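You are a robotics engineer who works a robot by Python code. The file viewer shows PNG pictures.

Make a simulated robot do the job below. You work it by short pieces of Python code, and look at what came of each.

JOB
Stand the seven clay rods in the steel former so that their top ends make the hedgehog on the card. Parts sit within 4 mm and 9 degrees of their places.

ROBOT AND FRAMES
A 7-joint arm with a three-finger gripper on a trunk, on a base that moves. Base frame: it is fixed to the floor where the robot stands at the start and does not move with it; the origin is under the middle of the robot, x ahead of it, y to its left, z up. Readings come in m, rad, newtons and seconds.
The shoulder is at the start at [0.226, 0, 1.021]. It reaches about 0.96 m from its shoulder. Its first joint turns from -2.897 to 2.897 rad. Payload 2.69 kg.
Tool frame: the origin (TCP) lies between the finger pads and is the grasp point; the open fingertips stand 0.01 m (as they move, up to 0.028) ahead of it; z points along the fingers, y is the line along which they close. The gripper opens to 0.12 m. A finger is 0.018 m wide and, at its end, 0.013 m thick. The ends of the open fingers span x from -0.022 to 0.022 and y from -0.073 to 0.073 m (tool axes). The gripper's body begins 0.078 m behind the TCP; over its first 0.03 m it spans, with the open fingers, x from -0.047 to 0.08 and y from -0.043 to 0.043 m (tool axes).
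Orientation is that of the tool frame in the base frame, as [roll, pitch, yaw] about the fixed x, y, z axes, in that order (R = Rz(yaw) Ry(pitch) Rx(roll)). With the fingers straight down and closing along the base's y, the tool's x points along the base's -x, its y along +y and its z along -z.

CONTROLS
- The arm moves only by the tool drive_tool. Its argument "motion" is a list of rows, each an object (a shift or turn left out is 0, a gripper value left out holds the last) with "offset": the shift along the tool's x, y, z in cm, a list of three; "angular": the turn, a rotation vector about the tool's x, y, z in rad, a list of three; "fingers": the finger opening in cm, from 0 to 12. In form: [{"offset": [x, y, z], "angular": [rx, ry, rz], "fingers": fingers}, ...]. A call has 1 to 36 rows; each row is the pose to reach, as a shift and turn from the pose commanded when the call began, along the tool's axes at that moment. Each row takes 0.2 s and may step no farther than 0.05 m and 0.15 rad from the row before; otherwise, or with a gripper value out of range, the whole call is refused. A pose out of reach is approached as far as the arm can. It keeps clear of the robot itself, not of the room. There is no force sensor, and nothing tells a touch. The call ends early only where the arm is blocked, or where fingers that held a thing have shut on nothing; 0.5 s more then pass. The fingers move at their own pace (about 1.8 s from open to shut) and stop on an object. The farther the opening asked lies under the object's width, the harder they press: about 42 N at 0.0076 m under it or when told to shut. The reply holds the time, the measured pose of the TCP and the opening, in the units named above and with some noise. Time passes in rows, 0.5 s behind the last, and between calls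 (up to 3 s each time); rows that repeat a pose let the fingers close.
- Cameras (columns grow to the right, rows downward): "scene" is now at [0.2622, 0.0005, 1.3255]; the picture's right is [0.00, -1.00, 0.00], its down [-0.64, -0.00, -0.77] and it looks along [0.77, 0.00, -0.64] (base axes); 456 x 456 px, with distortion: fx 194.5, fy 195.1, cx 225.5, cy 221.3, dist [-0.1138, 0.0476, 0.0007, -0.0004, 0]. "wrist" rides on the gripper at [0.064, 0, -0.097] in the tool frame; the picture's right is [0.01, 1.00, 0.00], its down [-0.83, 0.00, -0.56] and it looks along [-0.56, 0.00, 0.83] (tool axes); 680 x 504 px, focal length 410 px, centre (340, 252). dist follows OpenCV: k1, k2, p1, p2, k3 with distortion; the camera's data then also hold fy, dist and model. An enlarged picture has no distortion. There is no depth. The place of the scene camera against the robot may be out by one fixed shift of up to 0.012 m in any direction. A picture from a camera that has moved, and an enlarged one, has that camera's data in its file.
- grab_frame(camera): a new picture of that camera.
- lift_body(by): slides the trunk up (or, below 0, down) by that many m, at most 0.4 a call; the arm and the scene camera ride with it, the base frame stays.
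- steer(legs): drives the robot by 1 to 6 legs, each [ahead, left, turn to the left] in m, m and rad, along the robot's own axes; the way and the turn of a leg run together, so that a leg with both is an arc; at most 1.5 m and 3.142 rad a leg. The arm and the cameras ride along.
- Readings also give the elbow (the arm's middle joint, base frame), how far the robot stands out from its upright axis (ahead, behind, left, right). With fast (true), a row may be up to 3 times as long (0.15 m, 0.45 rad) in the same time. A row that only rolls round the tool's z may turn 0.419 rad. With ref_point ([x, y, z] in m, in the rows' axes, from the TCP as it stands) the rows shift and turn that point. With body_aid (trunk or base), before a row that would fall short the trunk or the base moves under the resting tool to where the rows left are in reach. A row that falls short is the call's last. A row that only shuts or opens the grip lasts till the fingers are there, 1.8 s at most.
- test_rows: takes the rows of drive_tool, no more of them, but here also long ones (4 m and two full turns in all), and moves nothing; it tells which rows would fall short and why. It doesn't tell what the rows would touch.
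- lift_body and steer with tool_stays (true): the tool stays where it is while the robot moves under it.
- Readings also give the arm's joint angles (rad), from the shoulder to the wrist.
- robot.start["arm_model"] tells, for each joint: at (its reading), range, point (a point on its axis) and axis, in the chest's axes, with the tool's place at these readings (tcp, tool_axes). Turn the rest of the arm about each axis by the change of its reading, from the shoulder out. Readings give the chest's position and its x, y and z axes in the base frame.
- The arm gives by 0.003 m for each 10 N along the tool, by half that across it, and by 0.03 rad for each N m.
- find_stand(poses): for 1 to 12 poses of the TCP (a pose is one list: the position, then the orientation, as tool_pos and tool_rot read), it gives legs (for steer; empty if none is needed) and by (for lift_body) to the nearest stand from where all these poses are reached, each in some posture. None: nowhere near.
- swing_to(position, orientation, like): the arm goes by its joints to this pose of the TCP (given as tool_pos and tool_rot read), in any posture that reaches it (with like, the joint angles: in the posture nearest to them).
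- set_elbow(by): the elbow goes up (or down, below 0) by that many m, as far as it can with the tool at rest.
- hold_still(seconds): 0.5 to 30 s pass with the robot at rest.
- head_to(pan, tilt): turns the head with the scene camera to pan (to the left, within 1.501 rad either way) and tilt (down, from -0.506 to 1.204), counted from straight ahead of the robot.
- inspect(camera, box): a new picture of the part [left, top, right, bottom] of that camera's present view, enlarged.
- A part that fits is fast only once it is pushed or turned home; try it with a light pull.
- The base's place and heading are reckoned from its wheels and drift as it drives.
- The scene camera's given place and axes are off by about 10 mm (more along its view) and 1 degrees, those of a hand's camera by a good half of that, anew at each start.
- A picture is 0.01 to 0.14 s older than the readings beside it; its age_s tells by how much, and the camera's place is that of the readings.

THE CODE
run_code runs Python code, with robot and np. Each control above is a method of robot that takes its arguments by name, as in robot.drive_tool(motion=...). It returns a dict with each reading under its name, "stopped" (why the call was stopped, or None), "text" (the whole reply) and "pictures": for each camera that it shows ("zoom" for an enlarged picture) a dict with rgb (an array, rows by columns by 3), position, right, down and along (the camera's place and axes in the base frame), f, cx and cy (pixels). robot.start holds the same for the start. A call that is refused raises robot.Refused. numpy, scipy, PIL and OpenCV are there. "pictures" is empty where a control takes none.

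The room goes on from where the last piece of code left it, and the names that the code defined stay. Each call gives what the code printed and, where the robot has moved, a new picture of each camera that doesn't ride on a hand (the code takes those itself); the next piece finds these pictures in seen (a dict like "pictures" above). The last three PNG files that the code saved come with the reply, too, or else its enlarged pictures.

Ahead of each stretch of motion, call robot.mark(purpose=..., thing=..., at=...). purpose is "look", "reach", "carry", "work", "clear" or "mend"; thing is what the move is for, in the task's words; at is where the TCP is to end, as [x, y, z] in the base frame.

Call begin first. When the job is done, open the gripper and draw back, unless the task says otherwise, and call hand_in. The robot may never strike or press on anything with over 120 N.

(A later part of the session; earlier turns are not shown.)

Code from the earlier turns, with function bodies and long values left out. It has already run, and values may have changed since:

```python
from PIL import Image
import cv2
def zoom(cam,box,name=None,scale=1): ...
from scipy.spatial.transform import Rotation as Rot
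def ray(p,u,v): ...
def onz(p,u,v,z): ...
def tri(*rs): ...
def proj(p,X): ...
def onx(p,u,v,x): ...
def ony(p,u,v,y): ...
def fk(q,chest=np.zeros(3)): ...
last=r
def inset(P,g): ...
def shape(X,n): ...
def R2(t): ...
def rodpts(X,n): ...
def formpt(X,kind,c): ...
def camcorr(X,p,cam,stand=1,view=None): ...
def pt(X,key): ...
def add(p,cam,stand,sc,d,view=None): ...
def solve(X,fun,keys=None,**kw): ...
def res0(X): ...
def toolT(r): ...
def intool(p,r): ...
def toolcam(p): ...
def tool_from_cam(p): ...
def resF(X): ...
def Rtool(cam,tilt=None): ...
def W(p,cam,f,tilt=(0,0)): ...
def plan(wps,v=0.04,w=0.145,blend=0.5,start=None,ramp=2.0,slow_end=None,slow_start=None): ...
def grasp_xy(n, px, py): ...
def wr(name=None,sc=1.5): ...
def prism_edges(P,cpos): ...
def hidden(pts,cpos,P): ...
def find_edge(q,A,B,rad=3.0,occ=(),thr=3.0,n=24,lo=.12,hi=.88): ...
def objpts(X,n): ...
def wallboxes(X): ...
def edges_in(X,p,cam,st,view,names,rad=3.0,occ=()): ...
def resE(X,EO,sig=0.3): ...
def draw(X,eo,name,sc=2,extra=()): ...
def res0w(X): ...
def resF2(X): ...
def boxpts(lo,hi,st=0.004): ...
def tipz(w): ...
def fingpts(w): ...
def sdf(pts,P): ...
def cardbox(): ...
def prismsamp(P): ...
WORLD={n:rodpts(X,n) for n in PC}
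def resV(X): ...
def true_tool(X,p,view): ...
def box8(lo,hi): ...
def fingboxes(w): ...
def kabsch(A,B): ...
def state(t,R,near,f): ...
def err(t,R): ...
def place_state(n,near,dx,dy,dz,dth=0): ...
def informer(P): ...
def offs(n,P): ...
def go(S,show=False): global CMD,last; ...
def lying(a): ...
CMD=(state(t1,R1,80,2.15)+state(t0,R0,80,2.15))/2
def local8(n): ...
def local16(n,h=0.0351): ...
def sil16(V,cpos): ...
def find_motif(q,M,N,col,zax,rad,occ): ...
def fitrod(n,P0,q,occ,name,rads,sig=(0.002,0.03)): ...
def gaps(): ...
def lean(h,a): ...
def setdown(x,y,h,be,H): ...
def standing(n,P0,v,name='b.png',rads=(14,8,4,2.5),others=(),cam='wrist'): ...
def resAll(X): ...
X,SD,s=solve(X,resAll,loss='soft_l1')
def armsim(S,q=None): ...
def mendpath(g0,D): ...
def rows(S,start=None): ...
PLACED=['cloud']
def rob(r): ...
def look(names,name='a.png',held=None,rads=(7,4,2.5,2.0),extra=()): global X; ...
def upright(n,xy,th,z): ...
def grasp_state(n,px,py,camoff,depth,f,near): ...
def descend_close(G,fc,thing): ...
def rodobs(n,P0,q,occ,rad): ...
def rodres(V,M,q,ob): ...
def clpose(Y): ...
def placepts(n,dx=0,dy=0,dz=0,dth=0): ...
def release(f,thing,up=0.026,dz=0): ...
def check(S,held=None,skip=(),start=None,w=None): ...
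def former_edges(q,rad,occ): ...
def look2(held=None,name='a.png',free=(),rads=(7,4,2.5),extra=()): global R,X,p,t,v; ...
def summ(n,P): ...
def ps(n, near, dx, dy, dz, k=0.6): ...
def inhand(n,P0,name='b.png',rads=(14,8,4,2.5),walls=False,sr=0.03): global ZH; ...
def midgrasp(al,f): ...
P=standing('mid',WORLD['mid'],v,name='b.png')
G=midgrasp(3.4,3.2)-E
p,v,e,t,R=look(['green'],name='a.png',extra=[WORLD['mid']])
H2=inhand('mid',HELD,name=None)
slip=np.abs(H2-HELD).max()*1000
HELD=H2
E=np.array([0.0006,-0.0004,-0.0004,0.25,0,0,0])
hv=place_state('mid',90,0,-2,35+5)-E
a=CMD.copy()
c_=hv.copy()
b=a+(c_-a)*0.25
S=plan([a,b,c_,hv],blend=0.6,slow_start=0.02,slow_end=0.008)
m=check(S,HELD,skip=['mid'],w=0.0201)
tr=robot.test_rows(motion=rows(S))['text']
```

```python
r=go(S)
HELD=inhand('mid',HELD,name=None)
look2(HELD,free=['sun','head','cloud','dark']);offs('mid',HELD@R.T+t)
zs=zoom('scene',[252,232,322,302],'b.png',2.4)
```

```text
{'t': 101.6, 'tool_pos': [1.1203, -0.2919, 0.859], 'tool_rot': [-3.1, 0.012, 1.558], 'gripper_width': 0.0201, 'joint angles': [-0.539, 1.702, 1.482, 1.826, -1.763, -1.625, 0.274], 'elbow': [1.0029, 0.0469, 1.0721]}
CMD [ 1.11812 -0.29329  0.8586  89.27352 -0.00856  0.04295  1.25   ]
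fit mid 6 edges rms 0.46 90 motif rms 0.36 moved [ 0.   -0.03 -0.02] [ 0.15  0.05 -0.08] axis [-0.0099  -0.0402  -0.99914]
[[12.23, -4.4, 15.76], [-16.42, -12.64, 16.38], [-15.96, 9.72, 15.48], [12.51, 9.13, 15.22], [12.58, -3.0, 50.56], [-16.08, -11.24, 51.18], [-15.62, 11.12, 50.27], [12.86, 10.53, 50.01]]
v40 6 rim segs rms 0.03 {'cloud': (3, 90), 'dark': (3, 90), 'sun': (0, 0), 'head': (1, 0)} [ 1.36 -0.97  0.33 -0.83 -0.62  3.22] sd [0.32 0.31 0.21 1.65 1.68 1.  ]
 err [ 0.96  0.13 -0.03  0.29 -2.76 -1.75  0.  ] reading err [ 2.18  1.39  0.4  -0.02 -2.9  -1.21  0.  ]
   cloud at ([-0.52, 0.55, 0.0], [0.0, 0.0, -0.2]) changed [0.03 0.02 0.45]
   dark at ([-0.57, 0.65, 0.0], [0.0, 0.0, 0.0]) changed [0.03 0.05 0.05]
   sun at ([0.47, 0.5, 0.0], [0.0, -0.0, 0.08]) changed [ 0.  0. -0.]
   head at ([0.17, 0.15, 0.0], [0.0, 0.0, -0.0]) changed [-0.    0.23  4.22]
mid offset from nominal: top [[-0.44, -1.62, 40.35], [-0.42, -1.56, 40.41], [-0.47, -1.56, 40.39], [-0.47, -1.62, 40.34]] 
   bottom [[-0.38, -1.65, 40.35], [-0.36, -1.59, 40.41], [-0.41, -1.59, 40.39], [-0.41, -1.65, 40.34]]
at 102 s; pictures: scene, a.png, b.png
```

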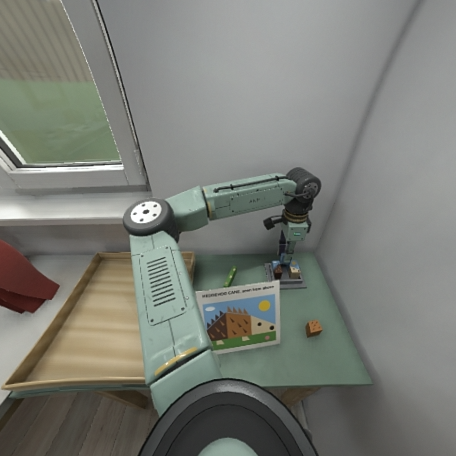

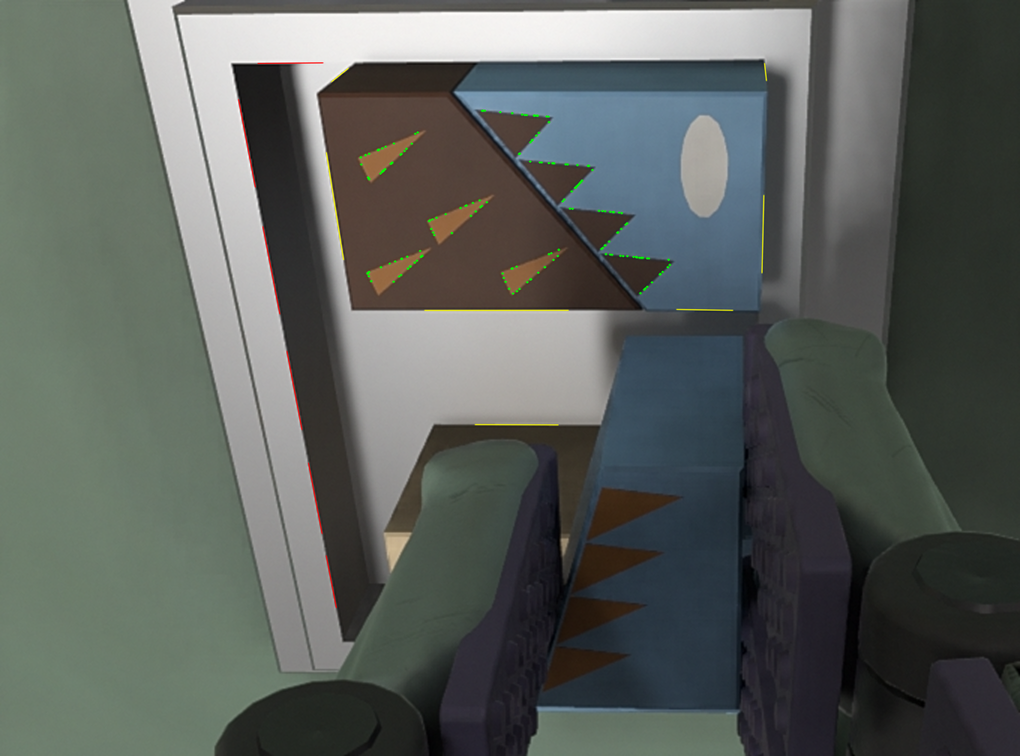

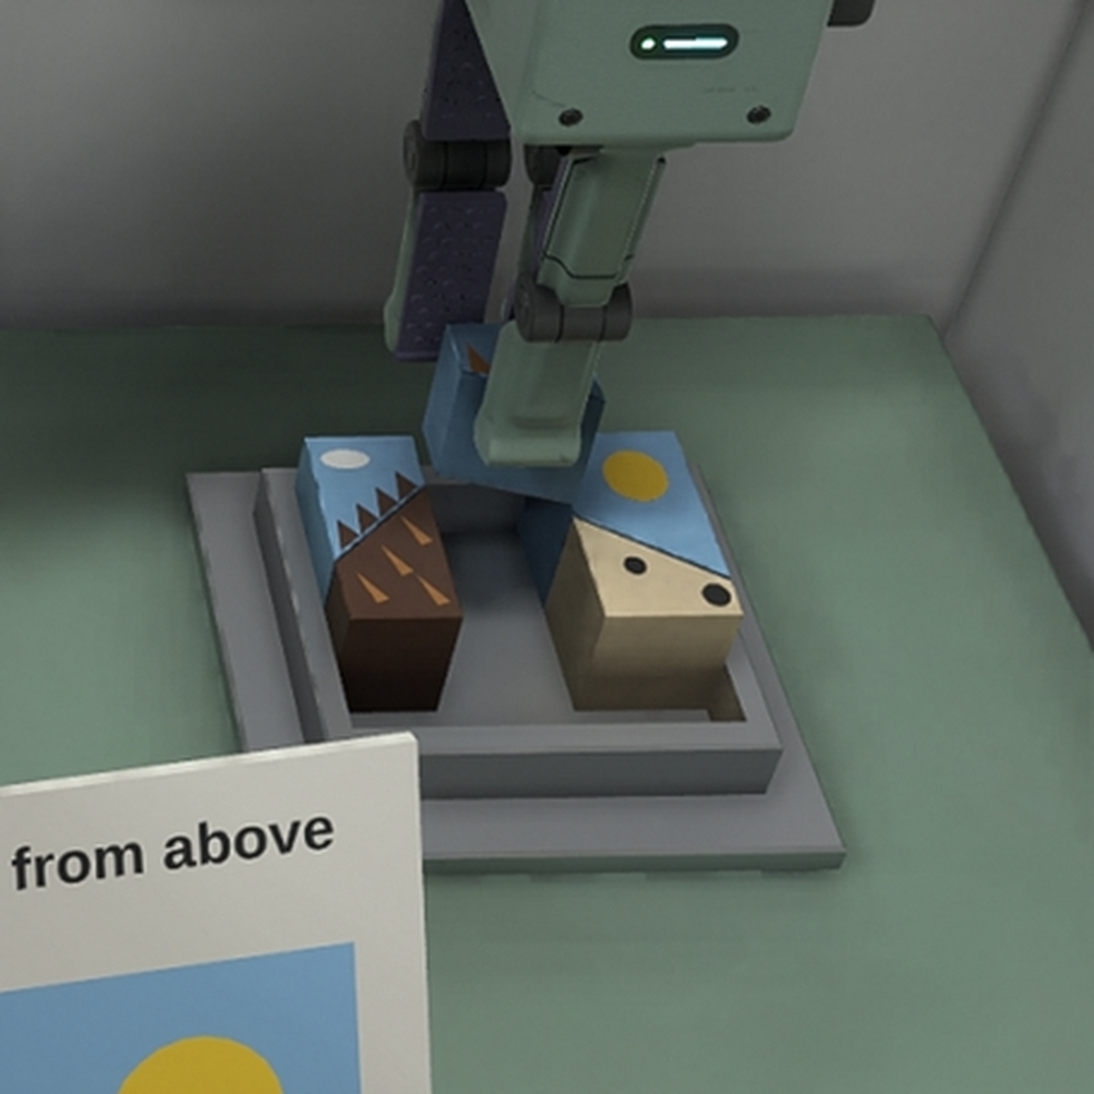

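```python
def scene_check(n,name='b.png'):
    Pw=HELD@R.T+t;zs=zoom('scene',[250,234,324,308]);Y=dict(X);Y['vs']=np.zeros(6);Y['s']=np.zeros(1)
    cw=camcorr(X,p,'wrist',1,v)['position'];d_=Pw[4:].mean(0)-cw;d_/=np.linalg.norm(d_)
    names=PLACED+[n];LM={k:local16(k) for k in names};PO={k:kabsch(local8(k),WORLD[k] if k!=n else Pw) for k in names}
    def pose(Y,k):return PO[k][0]+(d_*Y['s'][0] if k==n else 0),PO[k][1]
    P8=lambda Y,k:local8(k)@PO[k][1].T+pose(Y,k)[0]
    for rad in (3,1.8):
        q=camcorr(Y,zs,'scene',1,'vs');occ=[B@R.T+t for B in fingboxes(last['gripper_width'])+[box8([-.047,-.043,-.14],[.03,.043,-.078]),box8([.03,-.018,-.135],[.085,.018,-.088])]]+[cardbox()]
        eo=(zs,'scene',1,'vs',former_edges(q,rad,occ+[P8(Y,k) for k in names]));OB={}
        for k in names:
            oth=[P8(Y,m) for m in names if m!=k];ob=rodobs(k,P8(Y,k),q,occ+wallboxes(X)+oth,rad);a,b=pose(Y,k);V=LM[k][0]@b.T+a
            OB[k]=([l for l in ob[0] if not any(sdf(((V[l[0]]+V[l[1]])/2)[None],O)[0]<0.0015 for O in oth)],)+ob[1:]
        def rj(Y):
            q=camcorr(Y,zs,'scene',1,'vs');o=[resE(Y,[eo],0.35)] if eo[4] else []
            for k in names:a,b=pose(Y,k);o.append(rodres(LM[k][0]@b.T+a,LM[k][1]@b.T+a,q,OB[k]))
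            return np.r_[rob(np.concatenate(o)*1.5),Y['vs'][:3]/0.001,Y['vs'][3:]/0.002,Y['s']/0.002]
        Y,SD,s=solve(Y,rj,keys=['vs','s'])
    a,b=pose(Y,n);q=camcorr(Y,zs,'scene',1,'vs')
    print('scene:',{k:(len(o[0]),len(o[1])) for k,o in OB.items()},'shift along wrist ray',Y['s']*1000,SD['s']*1000,'res px',np.round(rodres(LM[n][0]@b.T+a,LM[n][1]@b.T+a,q,OB[n])[:2*len(OB[n][0])]*.35,2),summ(n,P8(Y,n)))
    if name:
        sc=2.4;im=cv2.resize(zs['rgb'],None,fx=sc,fy=sc,interpolation=cv2.INTER_CUBIC);I=lambda u:tuple(int(round((a*sc-.5)*16)) for a in u)
        for k in names:
            for i,j,m in OB[k][0]:cv2.line(im,I(m[0]),I(m[1]),(255,255,0) if k!=n else (255,0,0),1,cv2.LINE_AA,4)
        Image.fromarray(im).save(name)
    return P8(Y,n)
Ps=scene_check('mid')
```

```text
scene: {'cloud': (3, 90), 'dark': (4, 90), 'sun': (3, 90), 'head': (4, 90), 'mid': (6, 11)} shift along wrist ray [0.36626] [0.12673] res px [ 0.25  0.01  0.11 -0.32  0.41  0.58 -0.04 -0.31 -0.06 -0.17  0.09 -0.08] ([-0.27, -1.63, 40.04], [-0.05, -0.1, 0.12])
at 102 s; pictures: b.png
```

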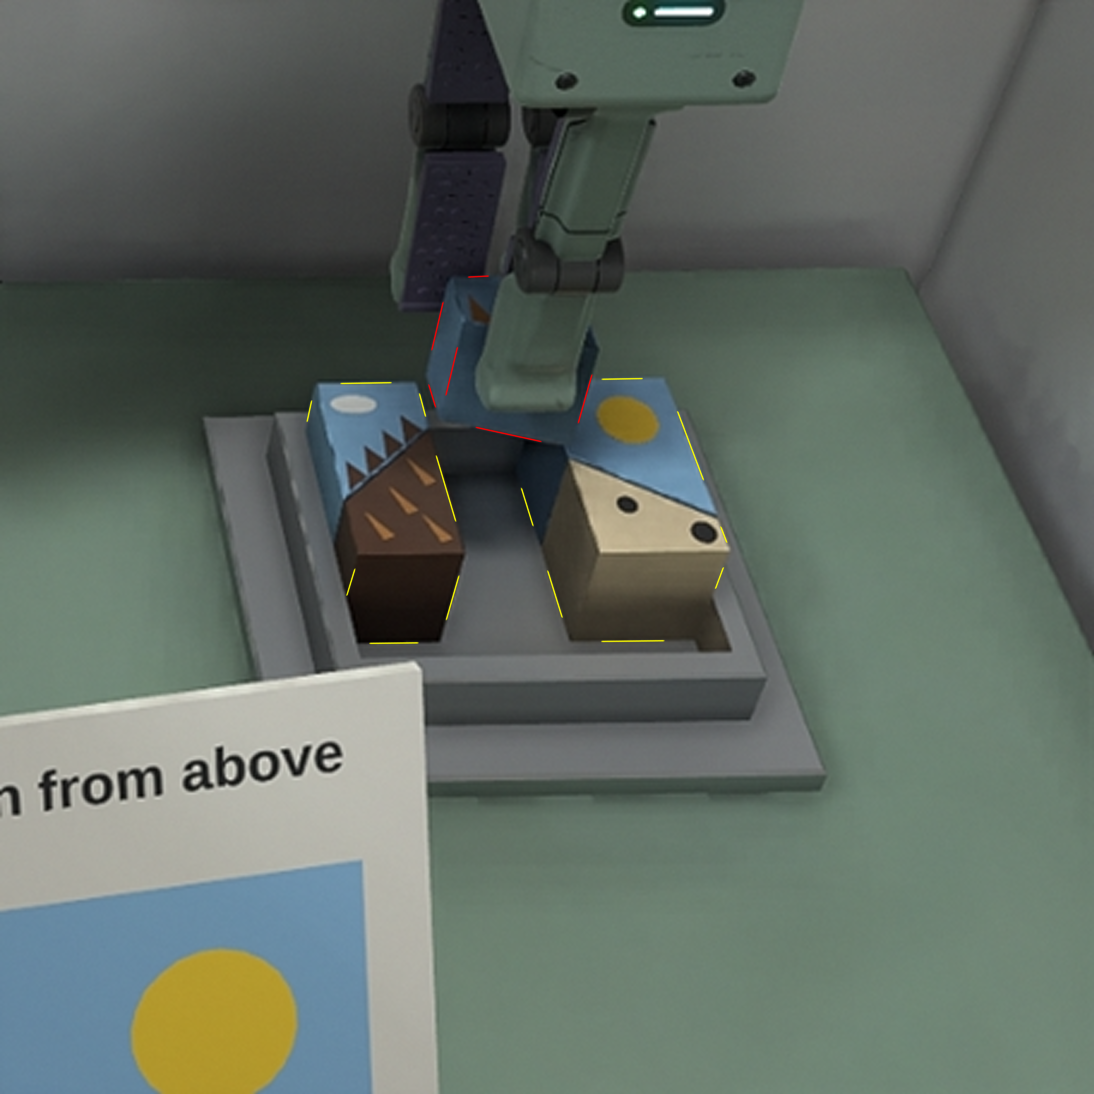

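```python
HELD=(Ps-t)@R
WORLD['head']=placepts('head',0.4,0.15,0,-0.003)
fx=np.r_[R2(X['former'][2])@[1,0],0];fy=np.r_[R2(X['former'][2])@[0,1],0]
def midpose(dx,gap,dz,phi):
    P=placepts('mid',dx,0.576-gap,dz);piv=P[[2,3]].mean(0);piv[2]=X['zt'][0]+X['fdim'][4]+0.0186
    P=(P-piv)@Rot.from_rotvec(-np.radians(phi)*fx).as_matrix().T+piv
    a,b=kabsch(HELD,P);return state(a,b,90,CMD[6])
E=err(t,R)
Wp=[midpose(0,2.2,36,0.3),midpose(0,1.0,19,2.5),midpose(0,0.05,14.2,2.5)]
S=plan([w_-E for w_ in Wp],v=0.006,blend=0.2,slow_start=0.004,slow_end=0.003)
check(S+E,HELD,skip=['mid','plate'],w=0.0201,start=CMD+E)
r=go(S)
look2(HELD,free=['cloud','dark'])
HELD=inhand('mid',HELD,name=None,rads=(8,4,2.5),walls=True,sr=0.01);offs('mid',HELD@R.T+t)
Ps=scene_check('mid')
```

```text
{'hand-dark': (4.0, 7), 'hand-head': (8.4, 5), 'hand-cloud': (1.6, 7), 'hand-sun': (2.0, 7), 'hand-former': (17.5, 7), 'hand-back': (12.5, 7), 'rod-dark': (1.1, 2), 'rod-head': (1.0, 2), 'rod-cloud': (1.0, 2), 'rod-sun': (1.0, 7), 'rod-table': (22.5, 7), 'rod-former': (0.1, 7)}
{'t': 103.7, 'tool_pos': [1.1235, -0.2923, 0.8323], 'tool_rot': [-3.058, 0.008, 1.556], 'gripper_width': 0.0201, 'joint angles': [-0.524, 1.655, 1.518, 1.787, -1.749, -1.621, 0.302], 'elbow': [1.0041, 0.0439, 1.0535]}
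CMD [ 1.12233 -0.29357  0.8331  89.16716 -0.00724  0.08569  1.25   ]
v41 5 rim segs rms 0.08 {'cloud': (1, 90), 'dark': (3, 90), 'sun': (1, 86), 'head': (1, 0)} [ 0.61 -0.47  0.2  -0.09 -0.93  2.24] sd [0.25 0.24 0.17 1.44 1.46 1.08]
 err [ 0.42  0.07 -0.87  0.26  0.7  -0.68  0.  ] reading err [ 1.17  1.27 -0.8  -0.03  0.5  -1.98  0.  ]
   cloud at ([-0.51, 0.55, 0.0], [0.0, 0.0, -0.35]) changed [ 0.   -0.   -2.57]
   dark at ([-0.59, 0.67, 0.0], [-0.0, -0.0, -0.04]) changed [ 0.01  0.03 -0.71]
   sun at ([0.46, 0.57, 0.0], [0.0, -0.0, 0.08]) changed [0.07 0.02 0.07]
   head at ([0.41, 0.17, 0.0], [0.0, -0.0, -0.18]) changed [ 0.02 -0.01 -0.14]
fit mid 4 edges rms 0.36 90 motif rms 0.35 moved [ 0.37  0.03 -0.69] [-0.09  0.12  0.01] axis [-0.01201 -0.04172 -0.99906]
[[12.05, -4.41, 16.08], [-16.6, -12.64, 16.76], [-16.14, 9.71, 15.82], [12.33, 9.12, 15.51], [12.47, -2.96, 50.87], [-16.18, -11.19, 51.56], [-15.73, 11.17, 50.62], [12.75, 10.57, 50.3]]
mid offset from nominal: top [[0.02, 1.36, 13.99], [0.02, 1.34, 14.22], [0.03, 1.32, 13.25], [0.03, 1.34, 13.41]] 
   bottom [[-0.17, -0.14, 14.02], [-0.18, -0.16, 14.25], [-0.16, -0.18, 13.28], [-0.16, -0.16, 13.44]]
scene: {'cloud': (2, 90), 'dark': (4, 90), 'sun': (3, 90), 'head': (5, 90), 'mid': (2, 10)} shift along wrist ray [-0.10812] [0.15085] res px [ 0.13 -0.04  0.24  0.64] ([-0.12, 0.6, 13.83], [-2.47, 0.32, -0.05])
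at 104 s; pictures: scene, a.png, b.png
```

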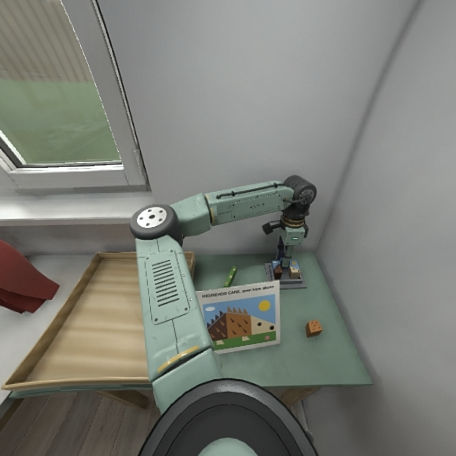

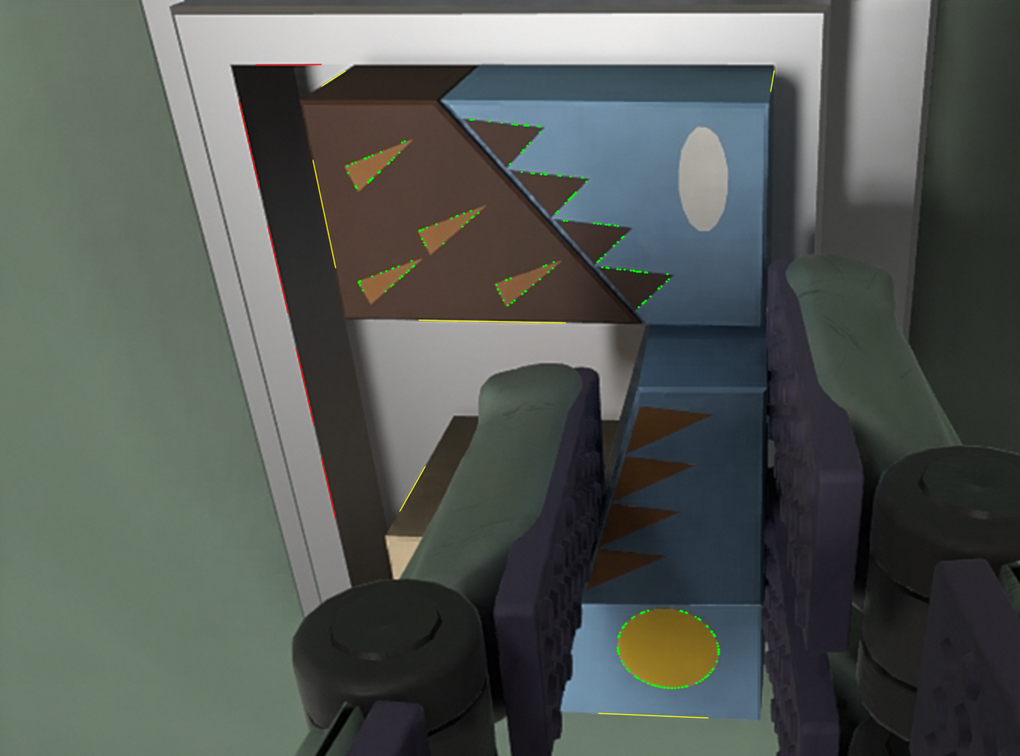

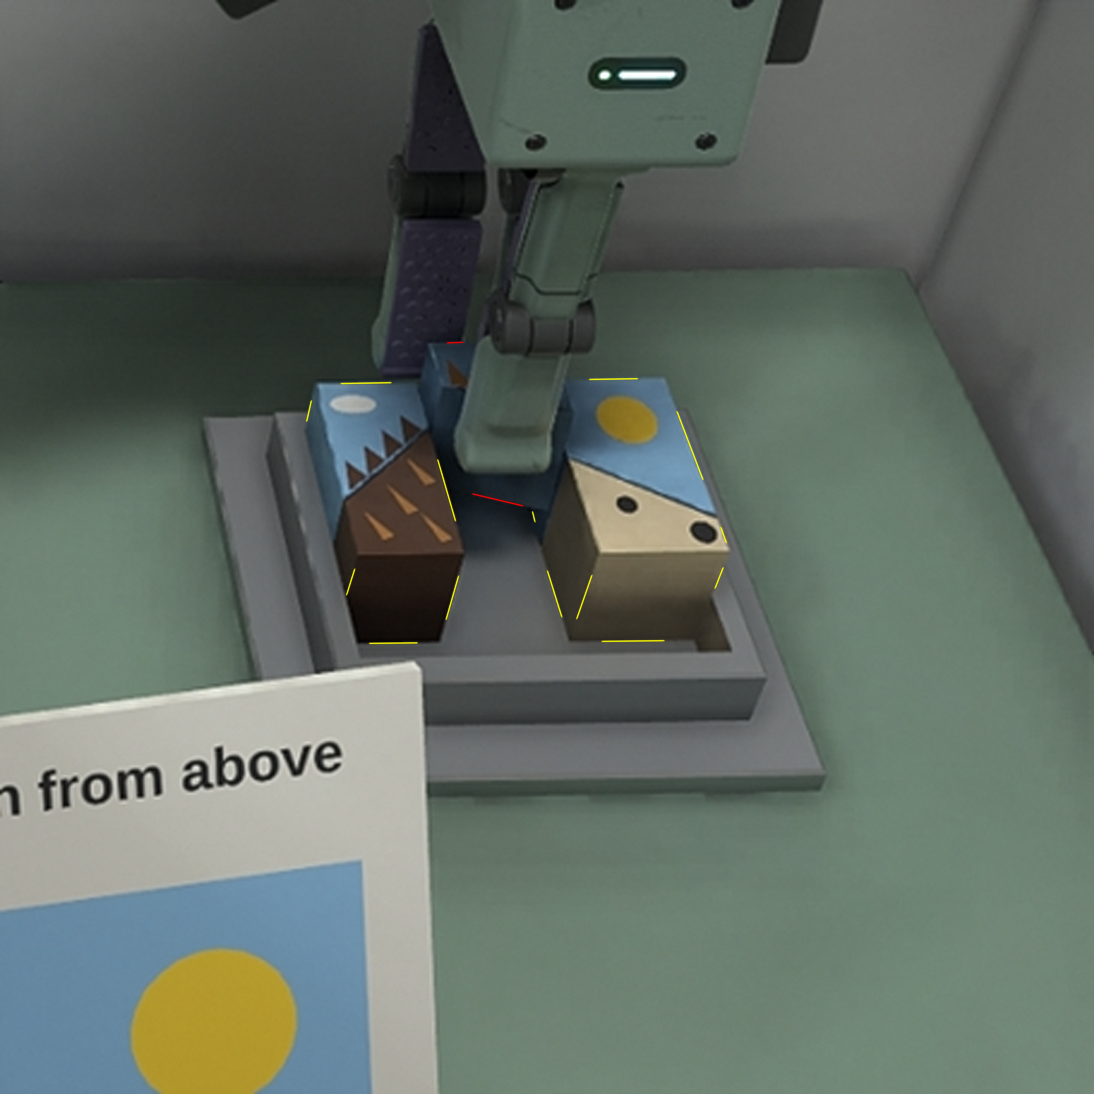

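```python
HELD=(Ps-t)@R;E=err(t,R);E[2]=-0.0003;E[4]+=0.002
Wp=[midpose(0,-0.25,13.2,2.5),midpose(0,-0.2,5,2.3),midpose(0,-0.15,0.2,0.9)]
S=plan([w_-E for w_ in Wp],v=0.004,blend=0.15,slow_start=0.001,slow_end=0.003);print(S)
r=go(S)
look2(HELD,free=['cloud','dark','sun'])
HELD=inhand('mid',HELD,name=None,rads=(8,4,2.5),walls=True,sr=0.01);offs('mid',HELD@R.T+t)
```

```text
[[ 1.12251 -0.29355  0.83292 89.17625 -0.00883  0.08579  1.25   ]
 [ 1.12302 -0.2935   0.83237 89.20327 -0.01355  0.08607  1.25   ]
 [ 1.12295 -0.29349  0.82907 89.21005 -0.01479  0.0848   1.25   ]
 [ 1.12269 -0.2935   0.82514 89.20951 -0.01477  0.0831   1.25   ]
 [ 1.12217 -0.2935   0.82195 89.20609 -0.01465  0.07242  1.25   ]
 [ 1.1217  -0.29351  0.81978 89.20269 -0.01453  0.06178  1.25   ]
 [ 1.12155 -0.29351  0.81906 89.20156 -0.01449  0.05823  1.25   ]]
{'t': 105.4, 'tool_pos': [1.1227, -0.2942, 0.8201], 'tool_rot': [-3.087, 0.012, 1.56], 'gripper_width': 0.0201, 'joint angles': [-0.534, 1.648, 1.545, 1.82, -1.71, -1.58, 0.286], 'elbow': [1.0066, 0.0477, 1.0491]}
CMD [ 1.12155 -0.29351  0.81906 89.20156 -0.01449  0.05823  1.25   ]
v42 6 rim segs rms 0.07 {'cloud': (1, 90), 'dark': (3, 90), 'sun': (2, 90), 'head': (1, 0)} [-0.59 -1.6  -0.73  0.72  0.95  3.1 ] sd [0.24 0.19 0.16 1.36 1.55 1.01]
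 err [ 0.41 -0.67 -0.07  0.22  0.18 -1.16  0.  ] reading err [ 1.15 -0.69  1.04  0.16  3.09 -3.51  0.  ]
   cloud at ([-0.51, 0.5, 0.0], [0.0, 0.0, -0.49]) changed [-0.05 -0.   -2.45]
   dark at ([-0.61, 0.66, 0.0], [-0.0, -0.0, 0.02]) changed [-0.    0.02  1.05]
   sun at ([0.62, -0.22, 0.0], [0.0, -0.0, 0.19]) changed [-0.79 -0.18  1.82]
   head at ([0.39, 0.13, 0.0], [0.0, 0.0, -0.16]) changed [-0.04  0.02  0.32]
fit mid 4 edges rms 0.38 90 motif rms 0.34 moved [-0.02 -0.05 -0.09] [ 0.26 -0.18 -0.11] axis [-0.00886 -0.03723 -0.99927]
[[12.07, -4.41, 16.0], [-16.6, -12.59, 16.56], [-16.1, 9.77, 15.72], [12.37, 9.12, 15.49], [12.38, -3.11, 50.8], [-16.29, -11.29, 51.36], [-15.79, 11.07, 50.52], [12.68, 10.42, 50.29]]
mid offset from nominal: top [[0.8, 1.0, 0.59], [0.81, 1.04, 0.92], [0.78, 1.04, 0.48], [0.78, 1.0, 0.32]] 
   bottom [[1.0, 0.31, 0.6], [1.01, 0.35, 0.93], [0.98, 0.35, 0.49], [0.98, 0.31, 0.33]]
at 105 s; pictures: scene, a.png
```

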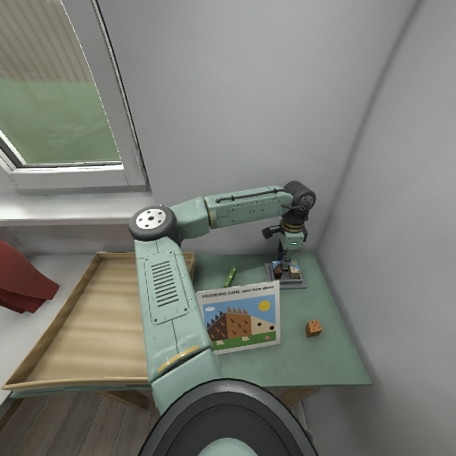

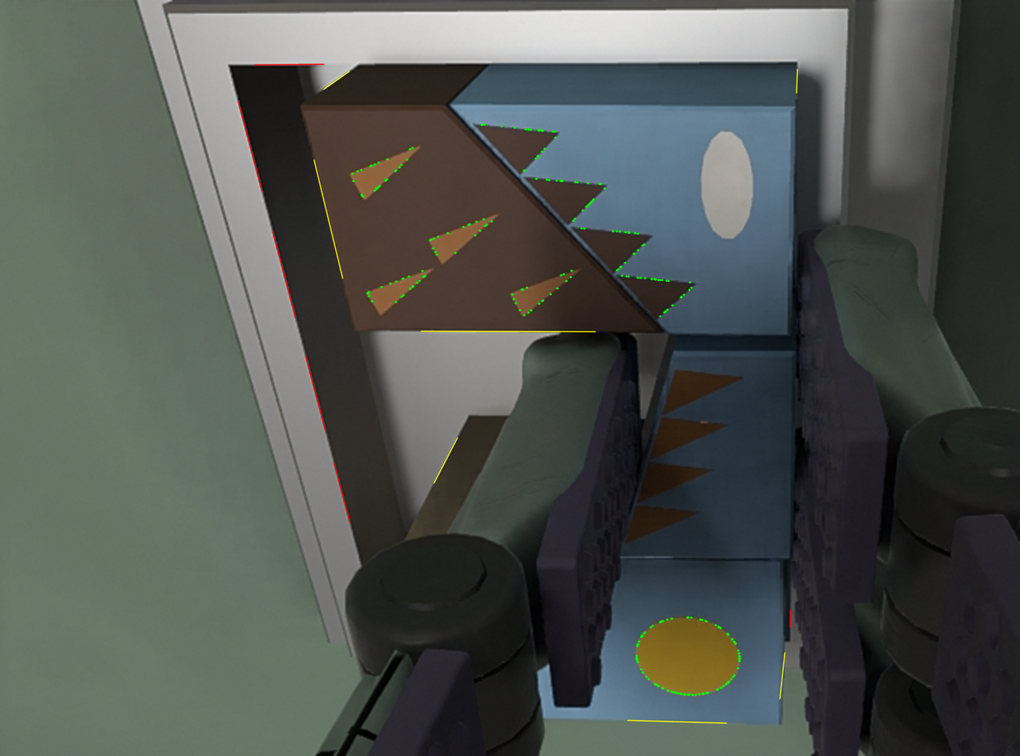

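```python
r=release(2.7,'middle sky clay rod',up=0.024)
PLACED.append('mid');WORLD['mid']=placepts('mid',0.9,0.35)
look2(free=['sun','head','cloud','dark','mid'],name='a.png')
G=grasp_state('green',39.5,7,0,14,2.5,160);print(G)
E=np.array([0.001,-0.0003,-0.0003,0.25,0,0,0]);hv=G-E;hv[2]+=0.025
a=CMD.copy();a[:3]+=[-0.003,0.012,0.007];a[3]+=5
c_=hv.copy();c_[2]+=0.012;c_[1]-=0.012;c_[3]-=4;c_[0]+=0.003
S=plan([a,c_,hv],blend=0.6,slow_end=0.01);m=check(np.r_[S,[G]])
HG=(WORLD['green']-G[:3])@Rtool(G[3]);PG=state(*kabsch(HG,placepts('green')),270,2.5);print(PG)
u1=G.copy();u1[2]+=0.05;u2=PG.copy();u2[2]+=0.04
tr=robot.test_rows(motion=rows(np.r_[S,[G,u1,(u1+u2)/2,u2,PG]]))['text'];print(len(S),tr)
print(np.round(armsim(np.r_[S,[G],plan([u1,u2,PG],start=G)])[-1],3))
```

```text
{'t': 106.6, 'tool_pos': [1.1216, -0.2936, 0.8412], 'tool_rot': [-3.086, 0.014, 1.558], 'gripper_width': 0.0268, 'joint angles': [-0.534, 1.67, 1.504, 1.813, -1.74, -1.613, 0.286], 'elbow': [1.0036, 0.0439, 1.056]}
CMD [ 1.12155 -0.29351  0.84306 89.20156 -0.01449  0.05823  2.7    ]
v43 9 rim segs rms 0.06 {'cloud': (3, 90), 'dark': (3, 90), 'sun': (2, 90), 'head': (1, 0), 'mid': (2, 90)} [ 0.55  0.06  0.12  0.2  -0.4   2.52] sd [0.23 0.23 0.16 1.39 1.38 0.9 ]
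 err [ 0.23 -0.58 -1.45  0.22  0.5  -3.11  0.  ] reading err [ 0.05 -0.09 -1.86  0.04  1.22 -2.47  0.  ]
   cloud at ([-0.48, 0.5, 0.0], [-0.0, -0.0, -0.47]) changed [ 0.   -0.03  0.36]
   dark at ([-0.58, 0.66, 0.0], [-0.0, -0.0, 0.03]) changed [-0.   -0.03  0.11]
   sun at ([0.62, -0.18, 0.0], [0.0, -0.0, -0.01]) changed [ 0.03  0.01 -3.52]
   head at ([0.13, 0.13, 0.0], [-0.0, 0.0, 0.01]) changed [-0.    0.26  3.02]
   mid at ([1.1, 0.02, 0.0], [0.0, -0.0, -0.33]) changed [-0.33 -0.21 -5.69]
[  1.08044  -0.11337   0.80825 157.39804   0.        0.        2.5    ]
{'hand-green': (5.6, 12), 'hand-dark': (11.5, 0), 'hand-head': (13.5, 0), 'hand-cloud': (11.2, 0), 'hand-mid': (11.2, 0), 'hand-sun': (11.6, 0), 'hand-table': (20.8, 12), 'hand-card': (26.7, 10), 'hand-former': (27.8, 0), 'hand-back': (20.2, 0)}
[  1.07272  -0.29622   0.8161  270.63178   0.        0.        2.5    ]
12 every row is in reach
[-0.554  1.937  1.72   2.02  -1.848 -1.286 -2.989  0.983  0.042  1.143  0.174  1.019]
at 107 s; pictures: scene, a.png
```

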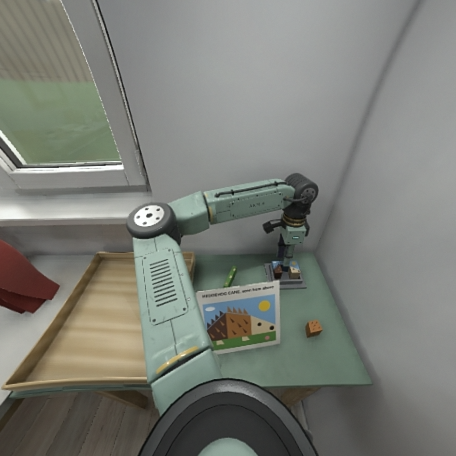

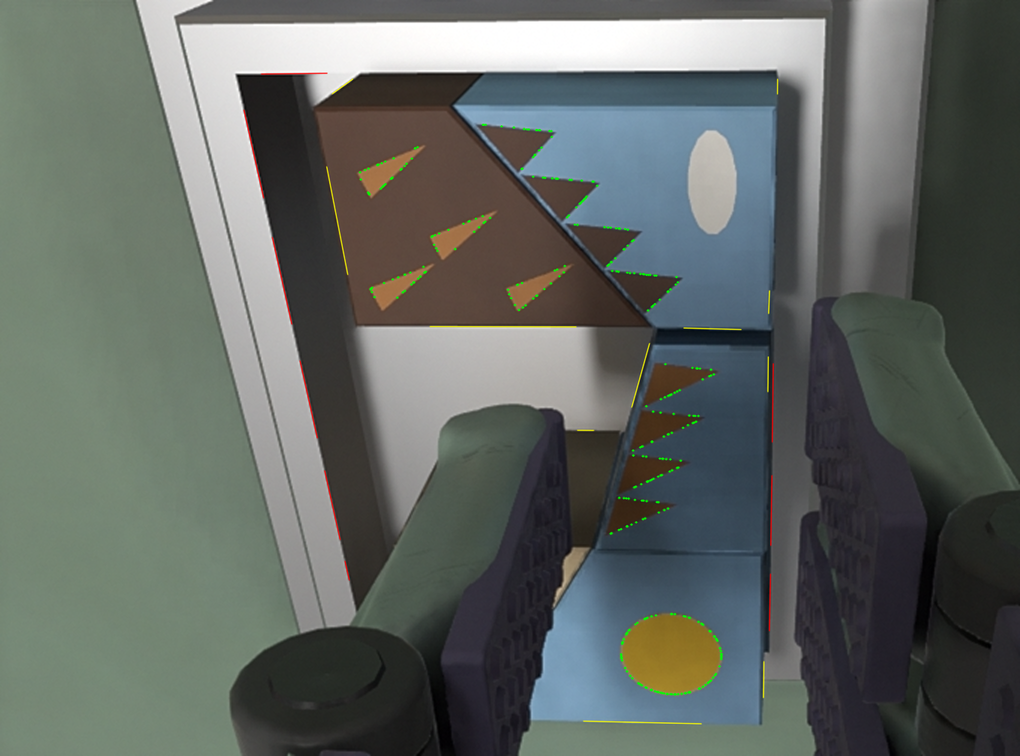

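```python
WORLD['head']=placepts('head',0.4,0.14,0,-0.003)
robot.mark(purpose='reach',thing='green clay rod',at=[float(k) for k in G[:3]])
r=go(S)
p,v,e,t,R=look(['green'],name='a.png')
P=standing('green',WORLD['green'],v,name=None);print((P-WORLD['green'])[:4]*1000);WORLD['green']=P
```

```text
{'t': 109.3, 'tool_pos': [1.0816, -0.1128, 0.8326], 'tool_rot': [3.139, 0.0, 2.745], 'gripper_width': 0.0241, 'joint angles': [-1.065, 1.735, 1.525, 2.14, -1.731, -1.52, -0.686], 'elbow': [0.8814, 0.1892, 1.082]}
CMD [  1.07944  -0.11307   0.83355 157.14804   0.        0.        2.5    ]
v44 7 edges rms 0.22 [-1.03755 -0.52429 -0.0518  -0.5866  -1.14719  1.9513 ]
 true [ 1.08027 -0.11332  0.83311] z [ 0.00215  0.00269 -0.99999] 
 err [ 0.83 -0.25 -0.44  0.08  2.69 -2.15  0.  ] reading err [ 2.16  0.27 -0.95  0.13  2.39 -1.    0.  ]
fit green 6 edges rms 0.16 90 motif rms 0.35 moved [-0.21  0.17  0.38] [ 0.03 -0.08  0.1 ] axis [-0.00143 -0.00057  1.     ]
[[-0.07417  0.1613   0.05345]
 [-0.12831  0.03081 -0.03902]
 [-0.10723  0.02207 -0.05349]
 [-0.05309  0.15255  0.03898]]
at 109 s; pictures: scene, a.png
```

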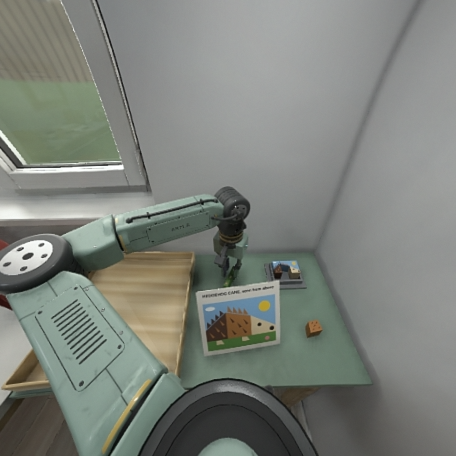

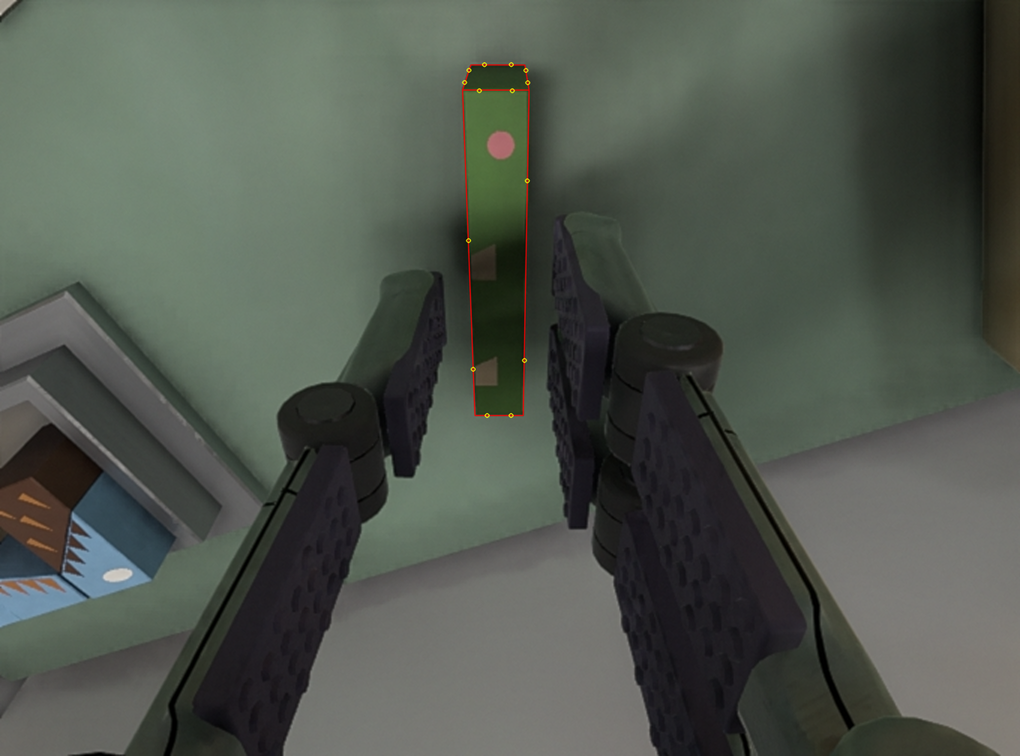

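```python
E=err(t,R)*[1,1,1,1,.6,.6,0]
G=grasp_state('green',39.5,7,0,14,2.5,160)-E
r=descend_close(G,0.5,'green clay rod')
p,v,e,t,R=look(['green'],name=None)
HELD=inhand('green',(WORLD['green']-t)@R)
print((HELD@R.T+t-WORLD['green'])*1000)
E=np.array([0.0005,-0.0005,-0.0005,0.25,0,0,0])
hv=place_state('green',270,0,-4,23)-E;print(hv)
a=CMD.copy();a[2]+=0.035;a[3]+=6;a[1]-=0.005
c_=hv.copy();c_[2]+=0.024;c_[0]-=0.004
b=(a+c_)/2;b[2]=c_[2]+0.002;b[0]=1.082
S=plan([a,b,c_,hv],blend=0.6,slow_start=0.025,slow_end=0.008)
m=check(S,HELD,skip=['green'],w=0.0135);tr=robot.test_rows(motion=rows(S))['text'];print(len(S),tr)
```

```text
{'t': 111.6, 'tool_pos': [1.08, -0.1137, 0.8079], 'tool_rot': [-3.141, 0.001, 2.747], 'gripper_width': 0.0138, 'joint angles': [-1.059, 1.7, 1.576, 2.147, -1.676, -1.494, -0.696], 'elbow': [0.8859, 0.1908, 1.0677]}
CMD [  1.07955  -0.11302   0.8087  157.41897  -0.00161   0.00129   0.5    ]
v45 7 edges rms 0.43 [0.43165 1.50007 0.29005 0.17508 1.64423 4.04707]
 true [ 1.08113 -0.11338  0.80802] z [ 0.00071 -0.0037  -0.99999] 
 err [ 1.59 -0.36 -0.67  0.13 -2.08 -2.01  0.  ] reading err [ 0.45 -0.68 -0.8  -0.03  0.68 -1.99  0.  ]
fit green 6 edges rms 0.15 90 motif rms 0.30 moved [ 0.06  0.13 -0.24] [-0.73 -0.04 -0.03] axis [-0.00034 -0.01702 -0.99986]
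[[-38.5, 6.45, 13.27], [44.98, 6.49, 13.24], [44.99, -6.98, 13.47], [-38.49, -7.02, 13.5], [-38.49, 7.04, 48.09], [44.99, 7.08, 48.06], [45.0, -6.39, 48.29], [-38.48, -6.43, 48.32]]
[[ 0.01019 -0.09263  0.10999]
 [-0.00402 -0.12714  0.05872]
 [ 0.00232 -0.12837 -0.11389]
 [ 0.01653 -0.09386 -0.06261]
 [ 0.20049  0.31137  0.11336]
 [ 0.18628  0.27686  0.06208]
 [ 0.19262  0.27563 -0.11052]
 [ 0.20683  0.31014 -0.05925]]
[  1.06772  -0.29503   0.83936 270.40989   0.00054  -0.01702   0.5    ]
{'hand-dark': (9.0, 19), 'hand-head': (9.0, 19), 'hand-cloud': (25.0, 19), 'hand-mid': (20.4, 19), 'hand-sun': (20.0, 19), 'hand-table': (21.2, 0), 'hand-card': (23.7, 2), 'hand-former': (25.6, 19), 'rod-dark': (5.5, 19), 'rod-head': (5.3, 19), 'rod-cloud': (11.9, 15), 'rod-mid': (24.3, 18), 'rod-sun': (12.8, 19), 'rod-plate': (24.8, 19), 'rod-table': (0.9, 0), 'rod-former': (5.7, 19)}
20 every row is in reach
at 112 s; pictures: scene, b.png
```

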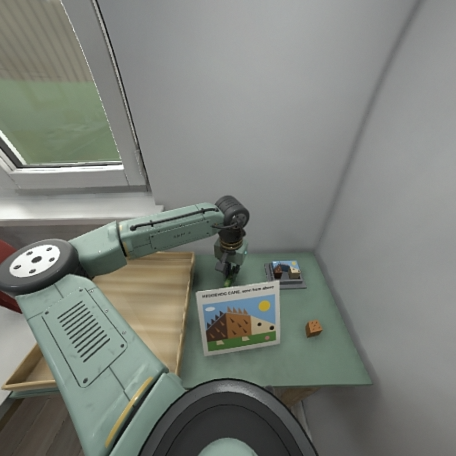

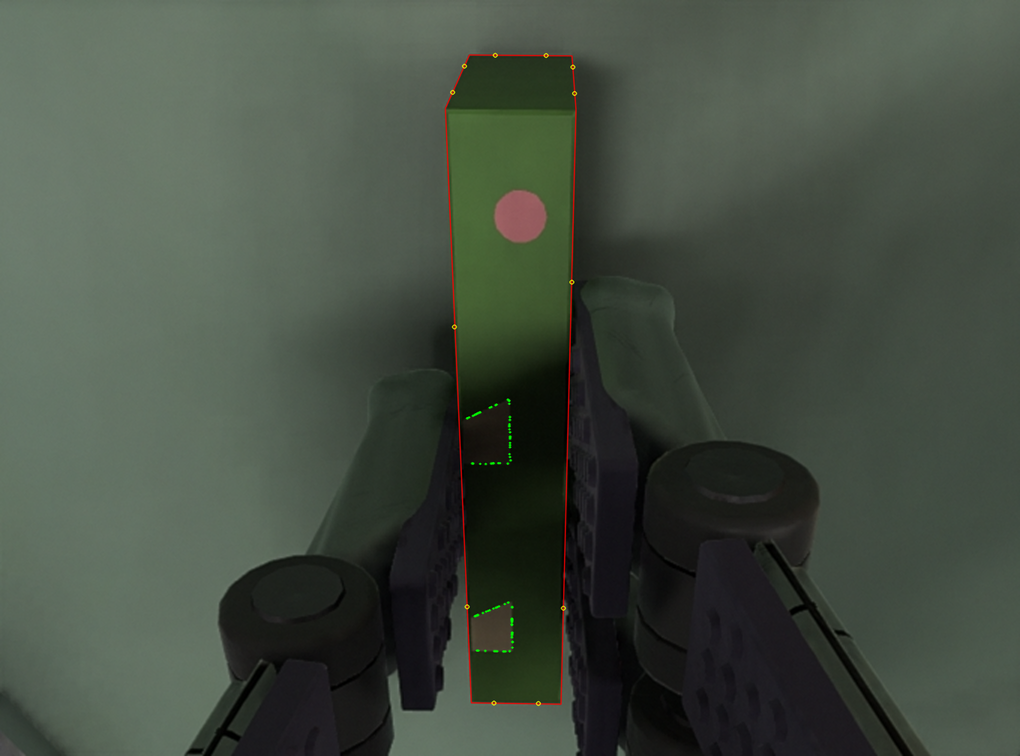

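```python
robot.mark(purpose='carry',thing='green clay rod',at=[float(k) for k in place_state('green',270,0,0,0)[:3]])
r=go(S,show=True)
look2(HELD,free=['sun','head','mid'])
HELD=inhand('green',HELD,name=None,rads=(8,4,2.5),walls=True);offs('green',HELD@R.T+t)
Ps=scene_check('green')
```

```text
t: 116.0
tool_pos: [1.0684, -0.2947, 0.8386]
tool_rot: [-3.127, 0.003, -1.562]
gripper_width: 0.0138
joint angles: [-0.578, 1.918, 1.639, 2.037, -1.841, -1.358, -3.009]
elbow: [0.9792, 0.0497, 1.1401]
joints allow a turn about the tool's z of: [5.934, 0.0]
trunk travel left (down, up): [-0.597, 0.016]
robot x, y, heading: [0.4518, -0.0993, -0.007]
stands out: [0.662, 0.306, 0.306, 0.306]
chest position: [0.5756, -0.1027, 1.0191]
chest axes: [[1.0, -0.0084, -0.0001], [0.0084, 1.0, 0.0], [0.0001, 0.0, 1.0]]
head pan, tilt: [0.005, 0.691]
CMD [  1.06772  -0.29503   0.83936 270.40989   0.00054  -0.01702   0.5    ]
v46 1 rim segs rms 0.22 {'cloud': (1, 21), 'dark': (1, 3), 'sun': (2, 90), 'head': (3, 90), 'mid': (4, 90)} [-0.31 -0.76 -0.21 -0.52 -1.46  4.82] sd [0.27 0.22 0.19 1.49 1.33 1.61]
 err [ 0.86 -0.89 -0.95  0.32 -0.09  1.45  0.  ] reading err [ 0.68  0.33 -0.76  0.09  2.59  2.45  0.  ]
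   cloud at ([-0.45, 0.51, 0.0], [-0.0, -0.0, -0.45]) changed [ 0.01 -0.03  0.31]
   dark at ([-0.49, 0.65, 0.0], [-0.0, -0.0, -0.04]) changed [-0.01 -0.09 -1.29]
   sun at ([0.62, -0.05, 0.0], [0.0, -0.0, 0.48]) changed [ 0.14 -0.    8.67]
   head at ([0.39, 0.34, 0.0], [-0.0, 0.0, 0.03]) changed [0.2  0.01 3.56]
   mid at ([1.11, 0.12, 0.0], [0.0, 0.0, -0.19]) changed [0.1  0.   2.39]
fit green 6 edges rms 0.83 90 motif rms 0.28 moved [ 1.01 -0.12 -1.45] [0.63 0.78 0.05] axis [-0.01387 -0.00611 -0.99989]
[[-38.44, 6.45, 13.91], [45.03, 6.57, 12.75], [45.05, -6.9, 12.83], [-38.42, -7.03, 13.99], [-37.96, 6.66, 48.73], [45.51, 6.79, 47.57], [45.54, -6.69, 47.65], [-37.94, -6.82, 48.81]]
green offset from nominal: top [[0.46, -3.7, 21.92], [0.46, -3.7, 23.06], [0.45, -3.7, 23.18], [0.46, -3.7, 22.05]] 
   bottom [[0.94, -3.37, 21.93], [0.93, -3.37, 23.06], [0.93, -3.37, 23.19], [0.93, -3.37, 22.05]]
scene: {'cloud': (3, 90), 'dark': (2, 39), 'sun': (0, 0), 'head': (0, 0), 'mid': (0, 14), 'green': (7, 43)} shift along wrist ray [-0.38788] [0.09966] res px [-0.61 -0.28 -0.16  0.1  -0.14  0.02  0.94  1.25  0.11 -0.05 -0.99 -1.04  0.26  0.57] ([0.85, -3.54, 22.91], [0.54, -0.78, 0.0])
at 116 s; pictures: scene, a.png, b.png
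```

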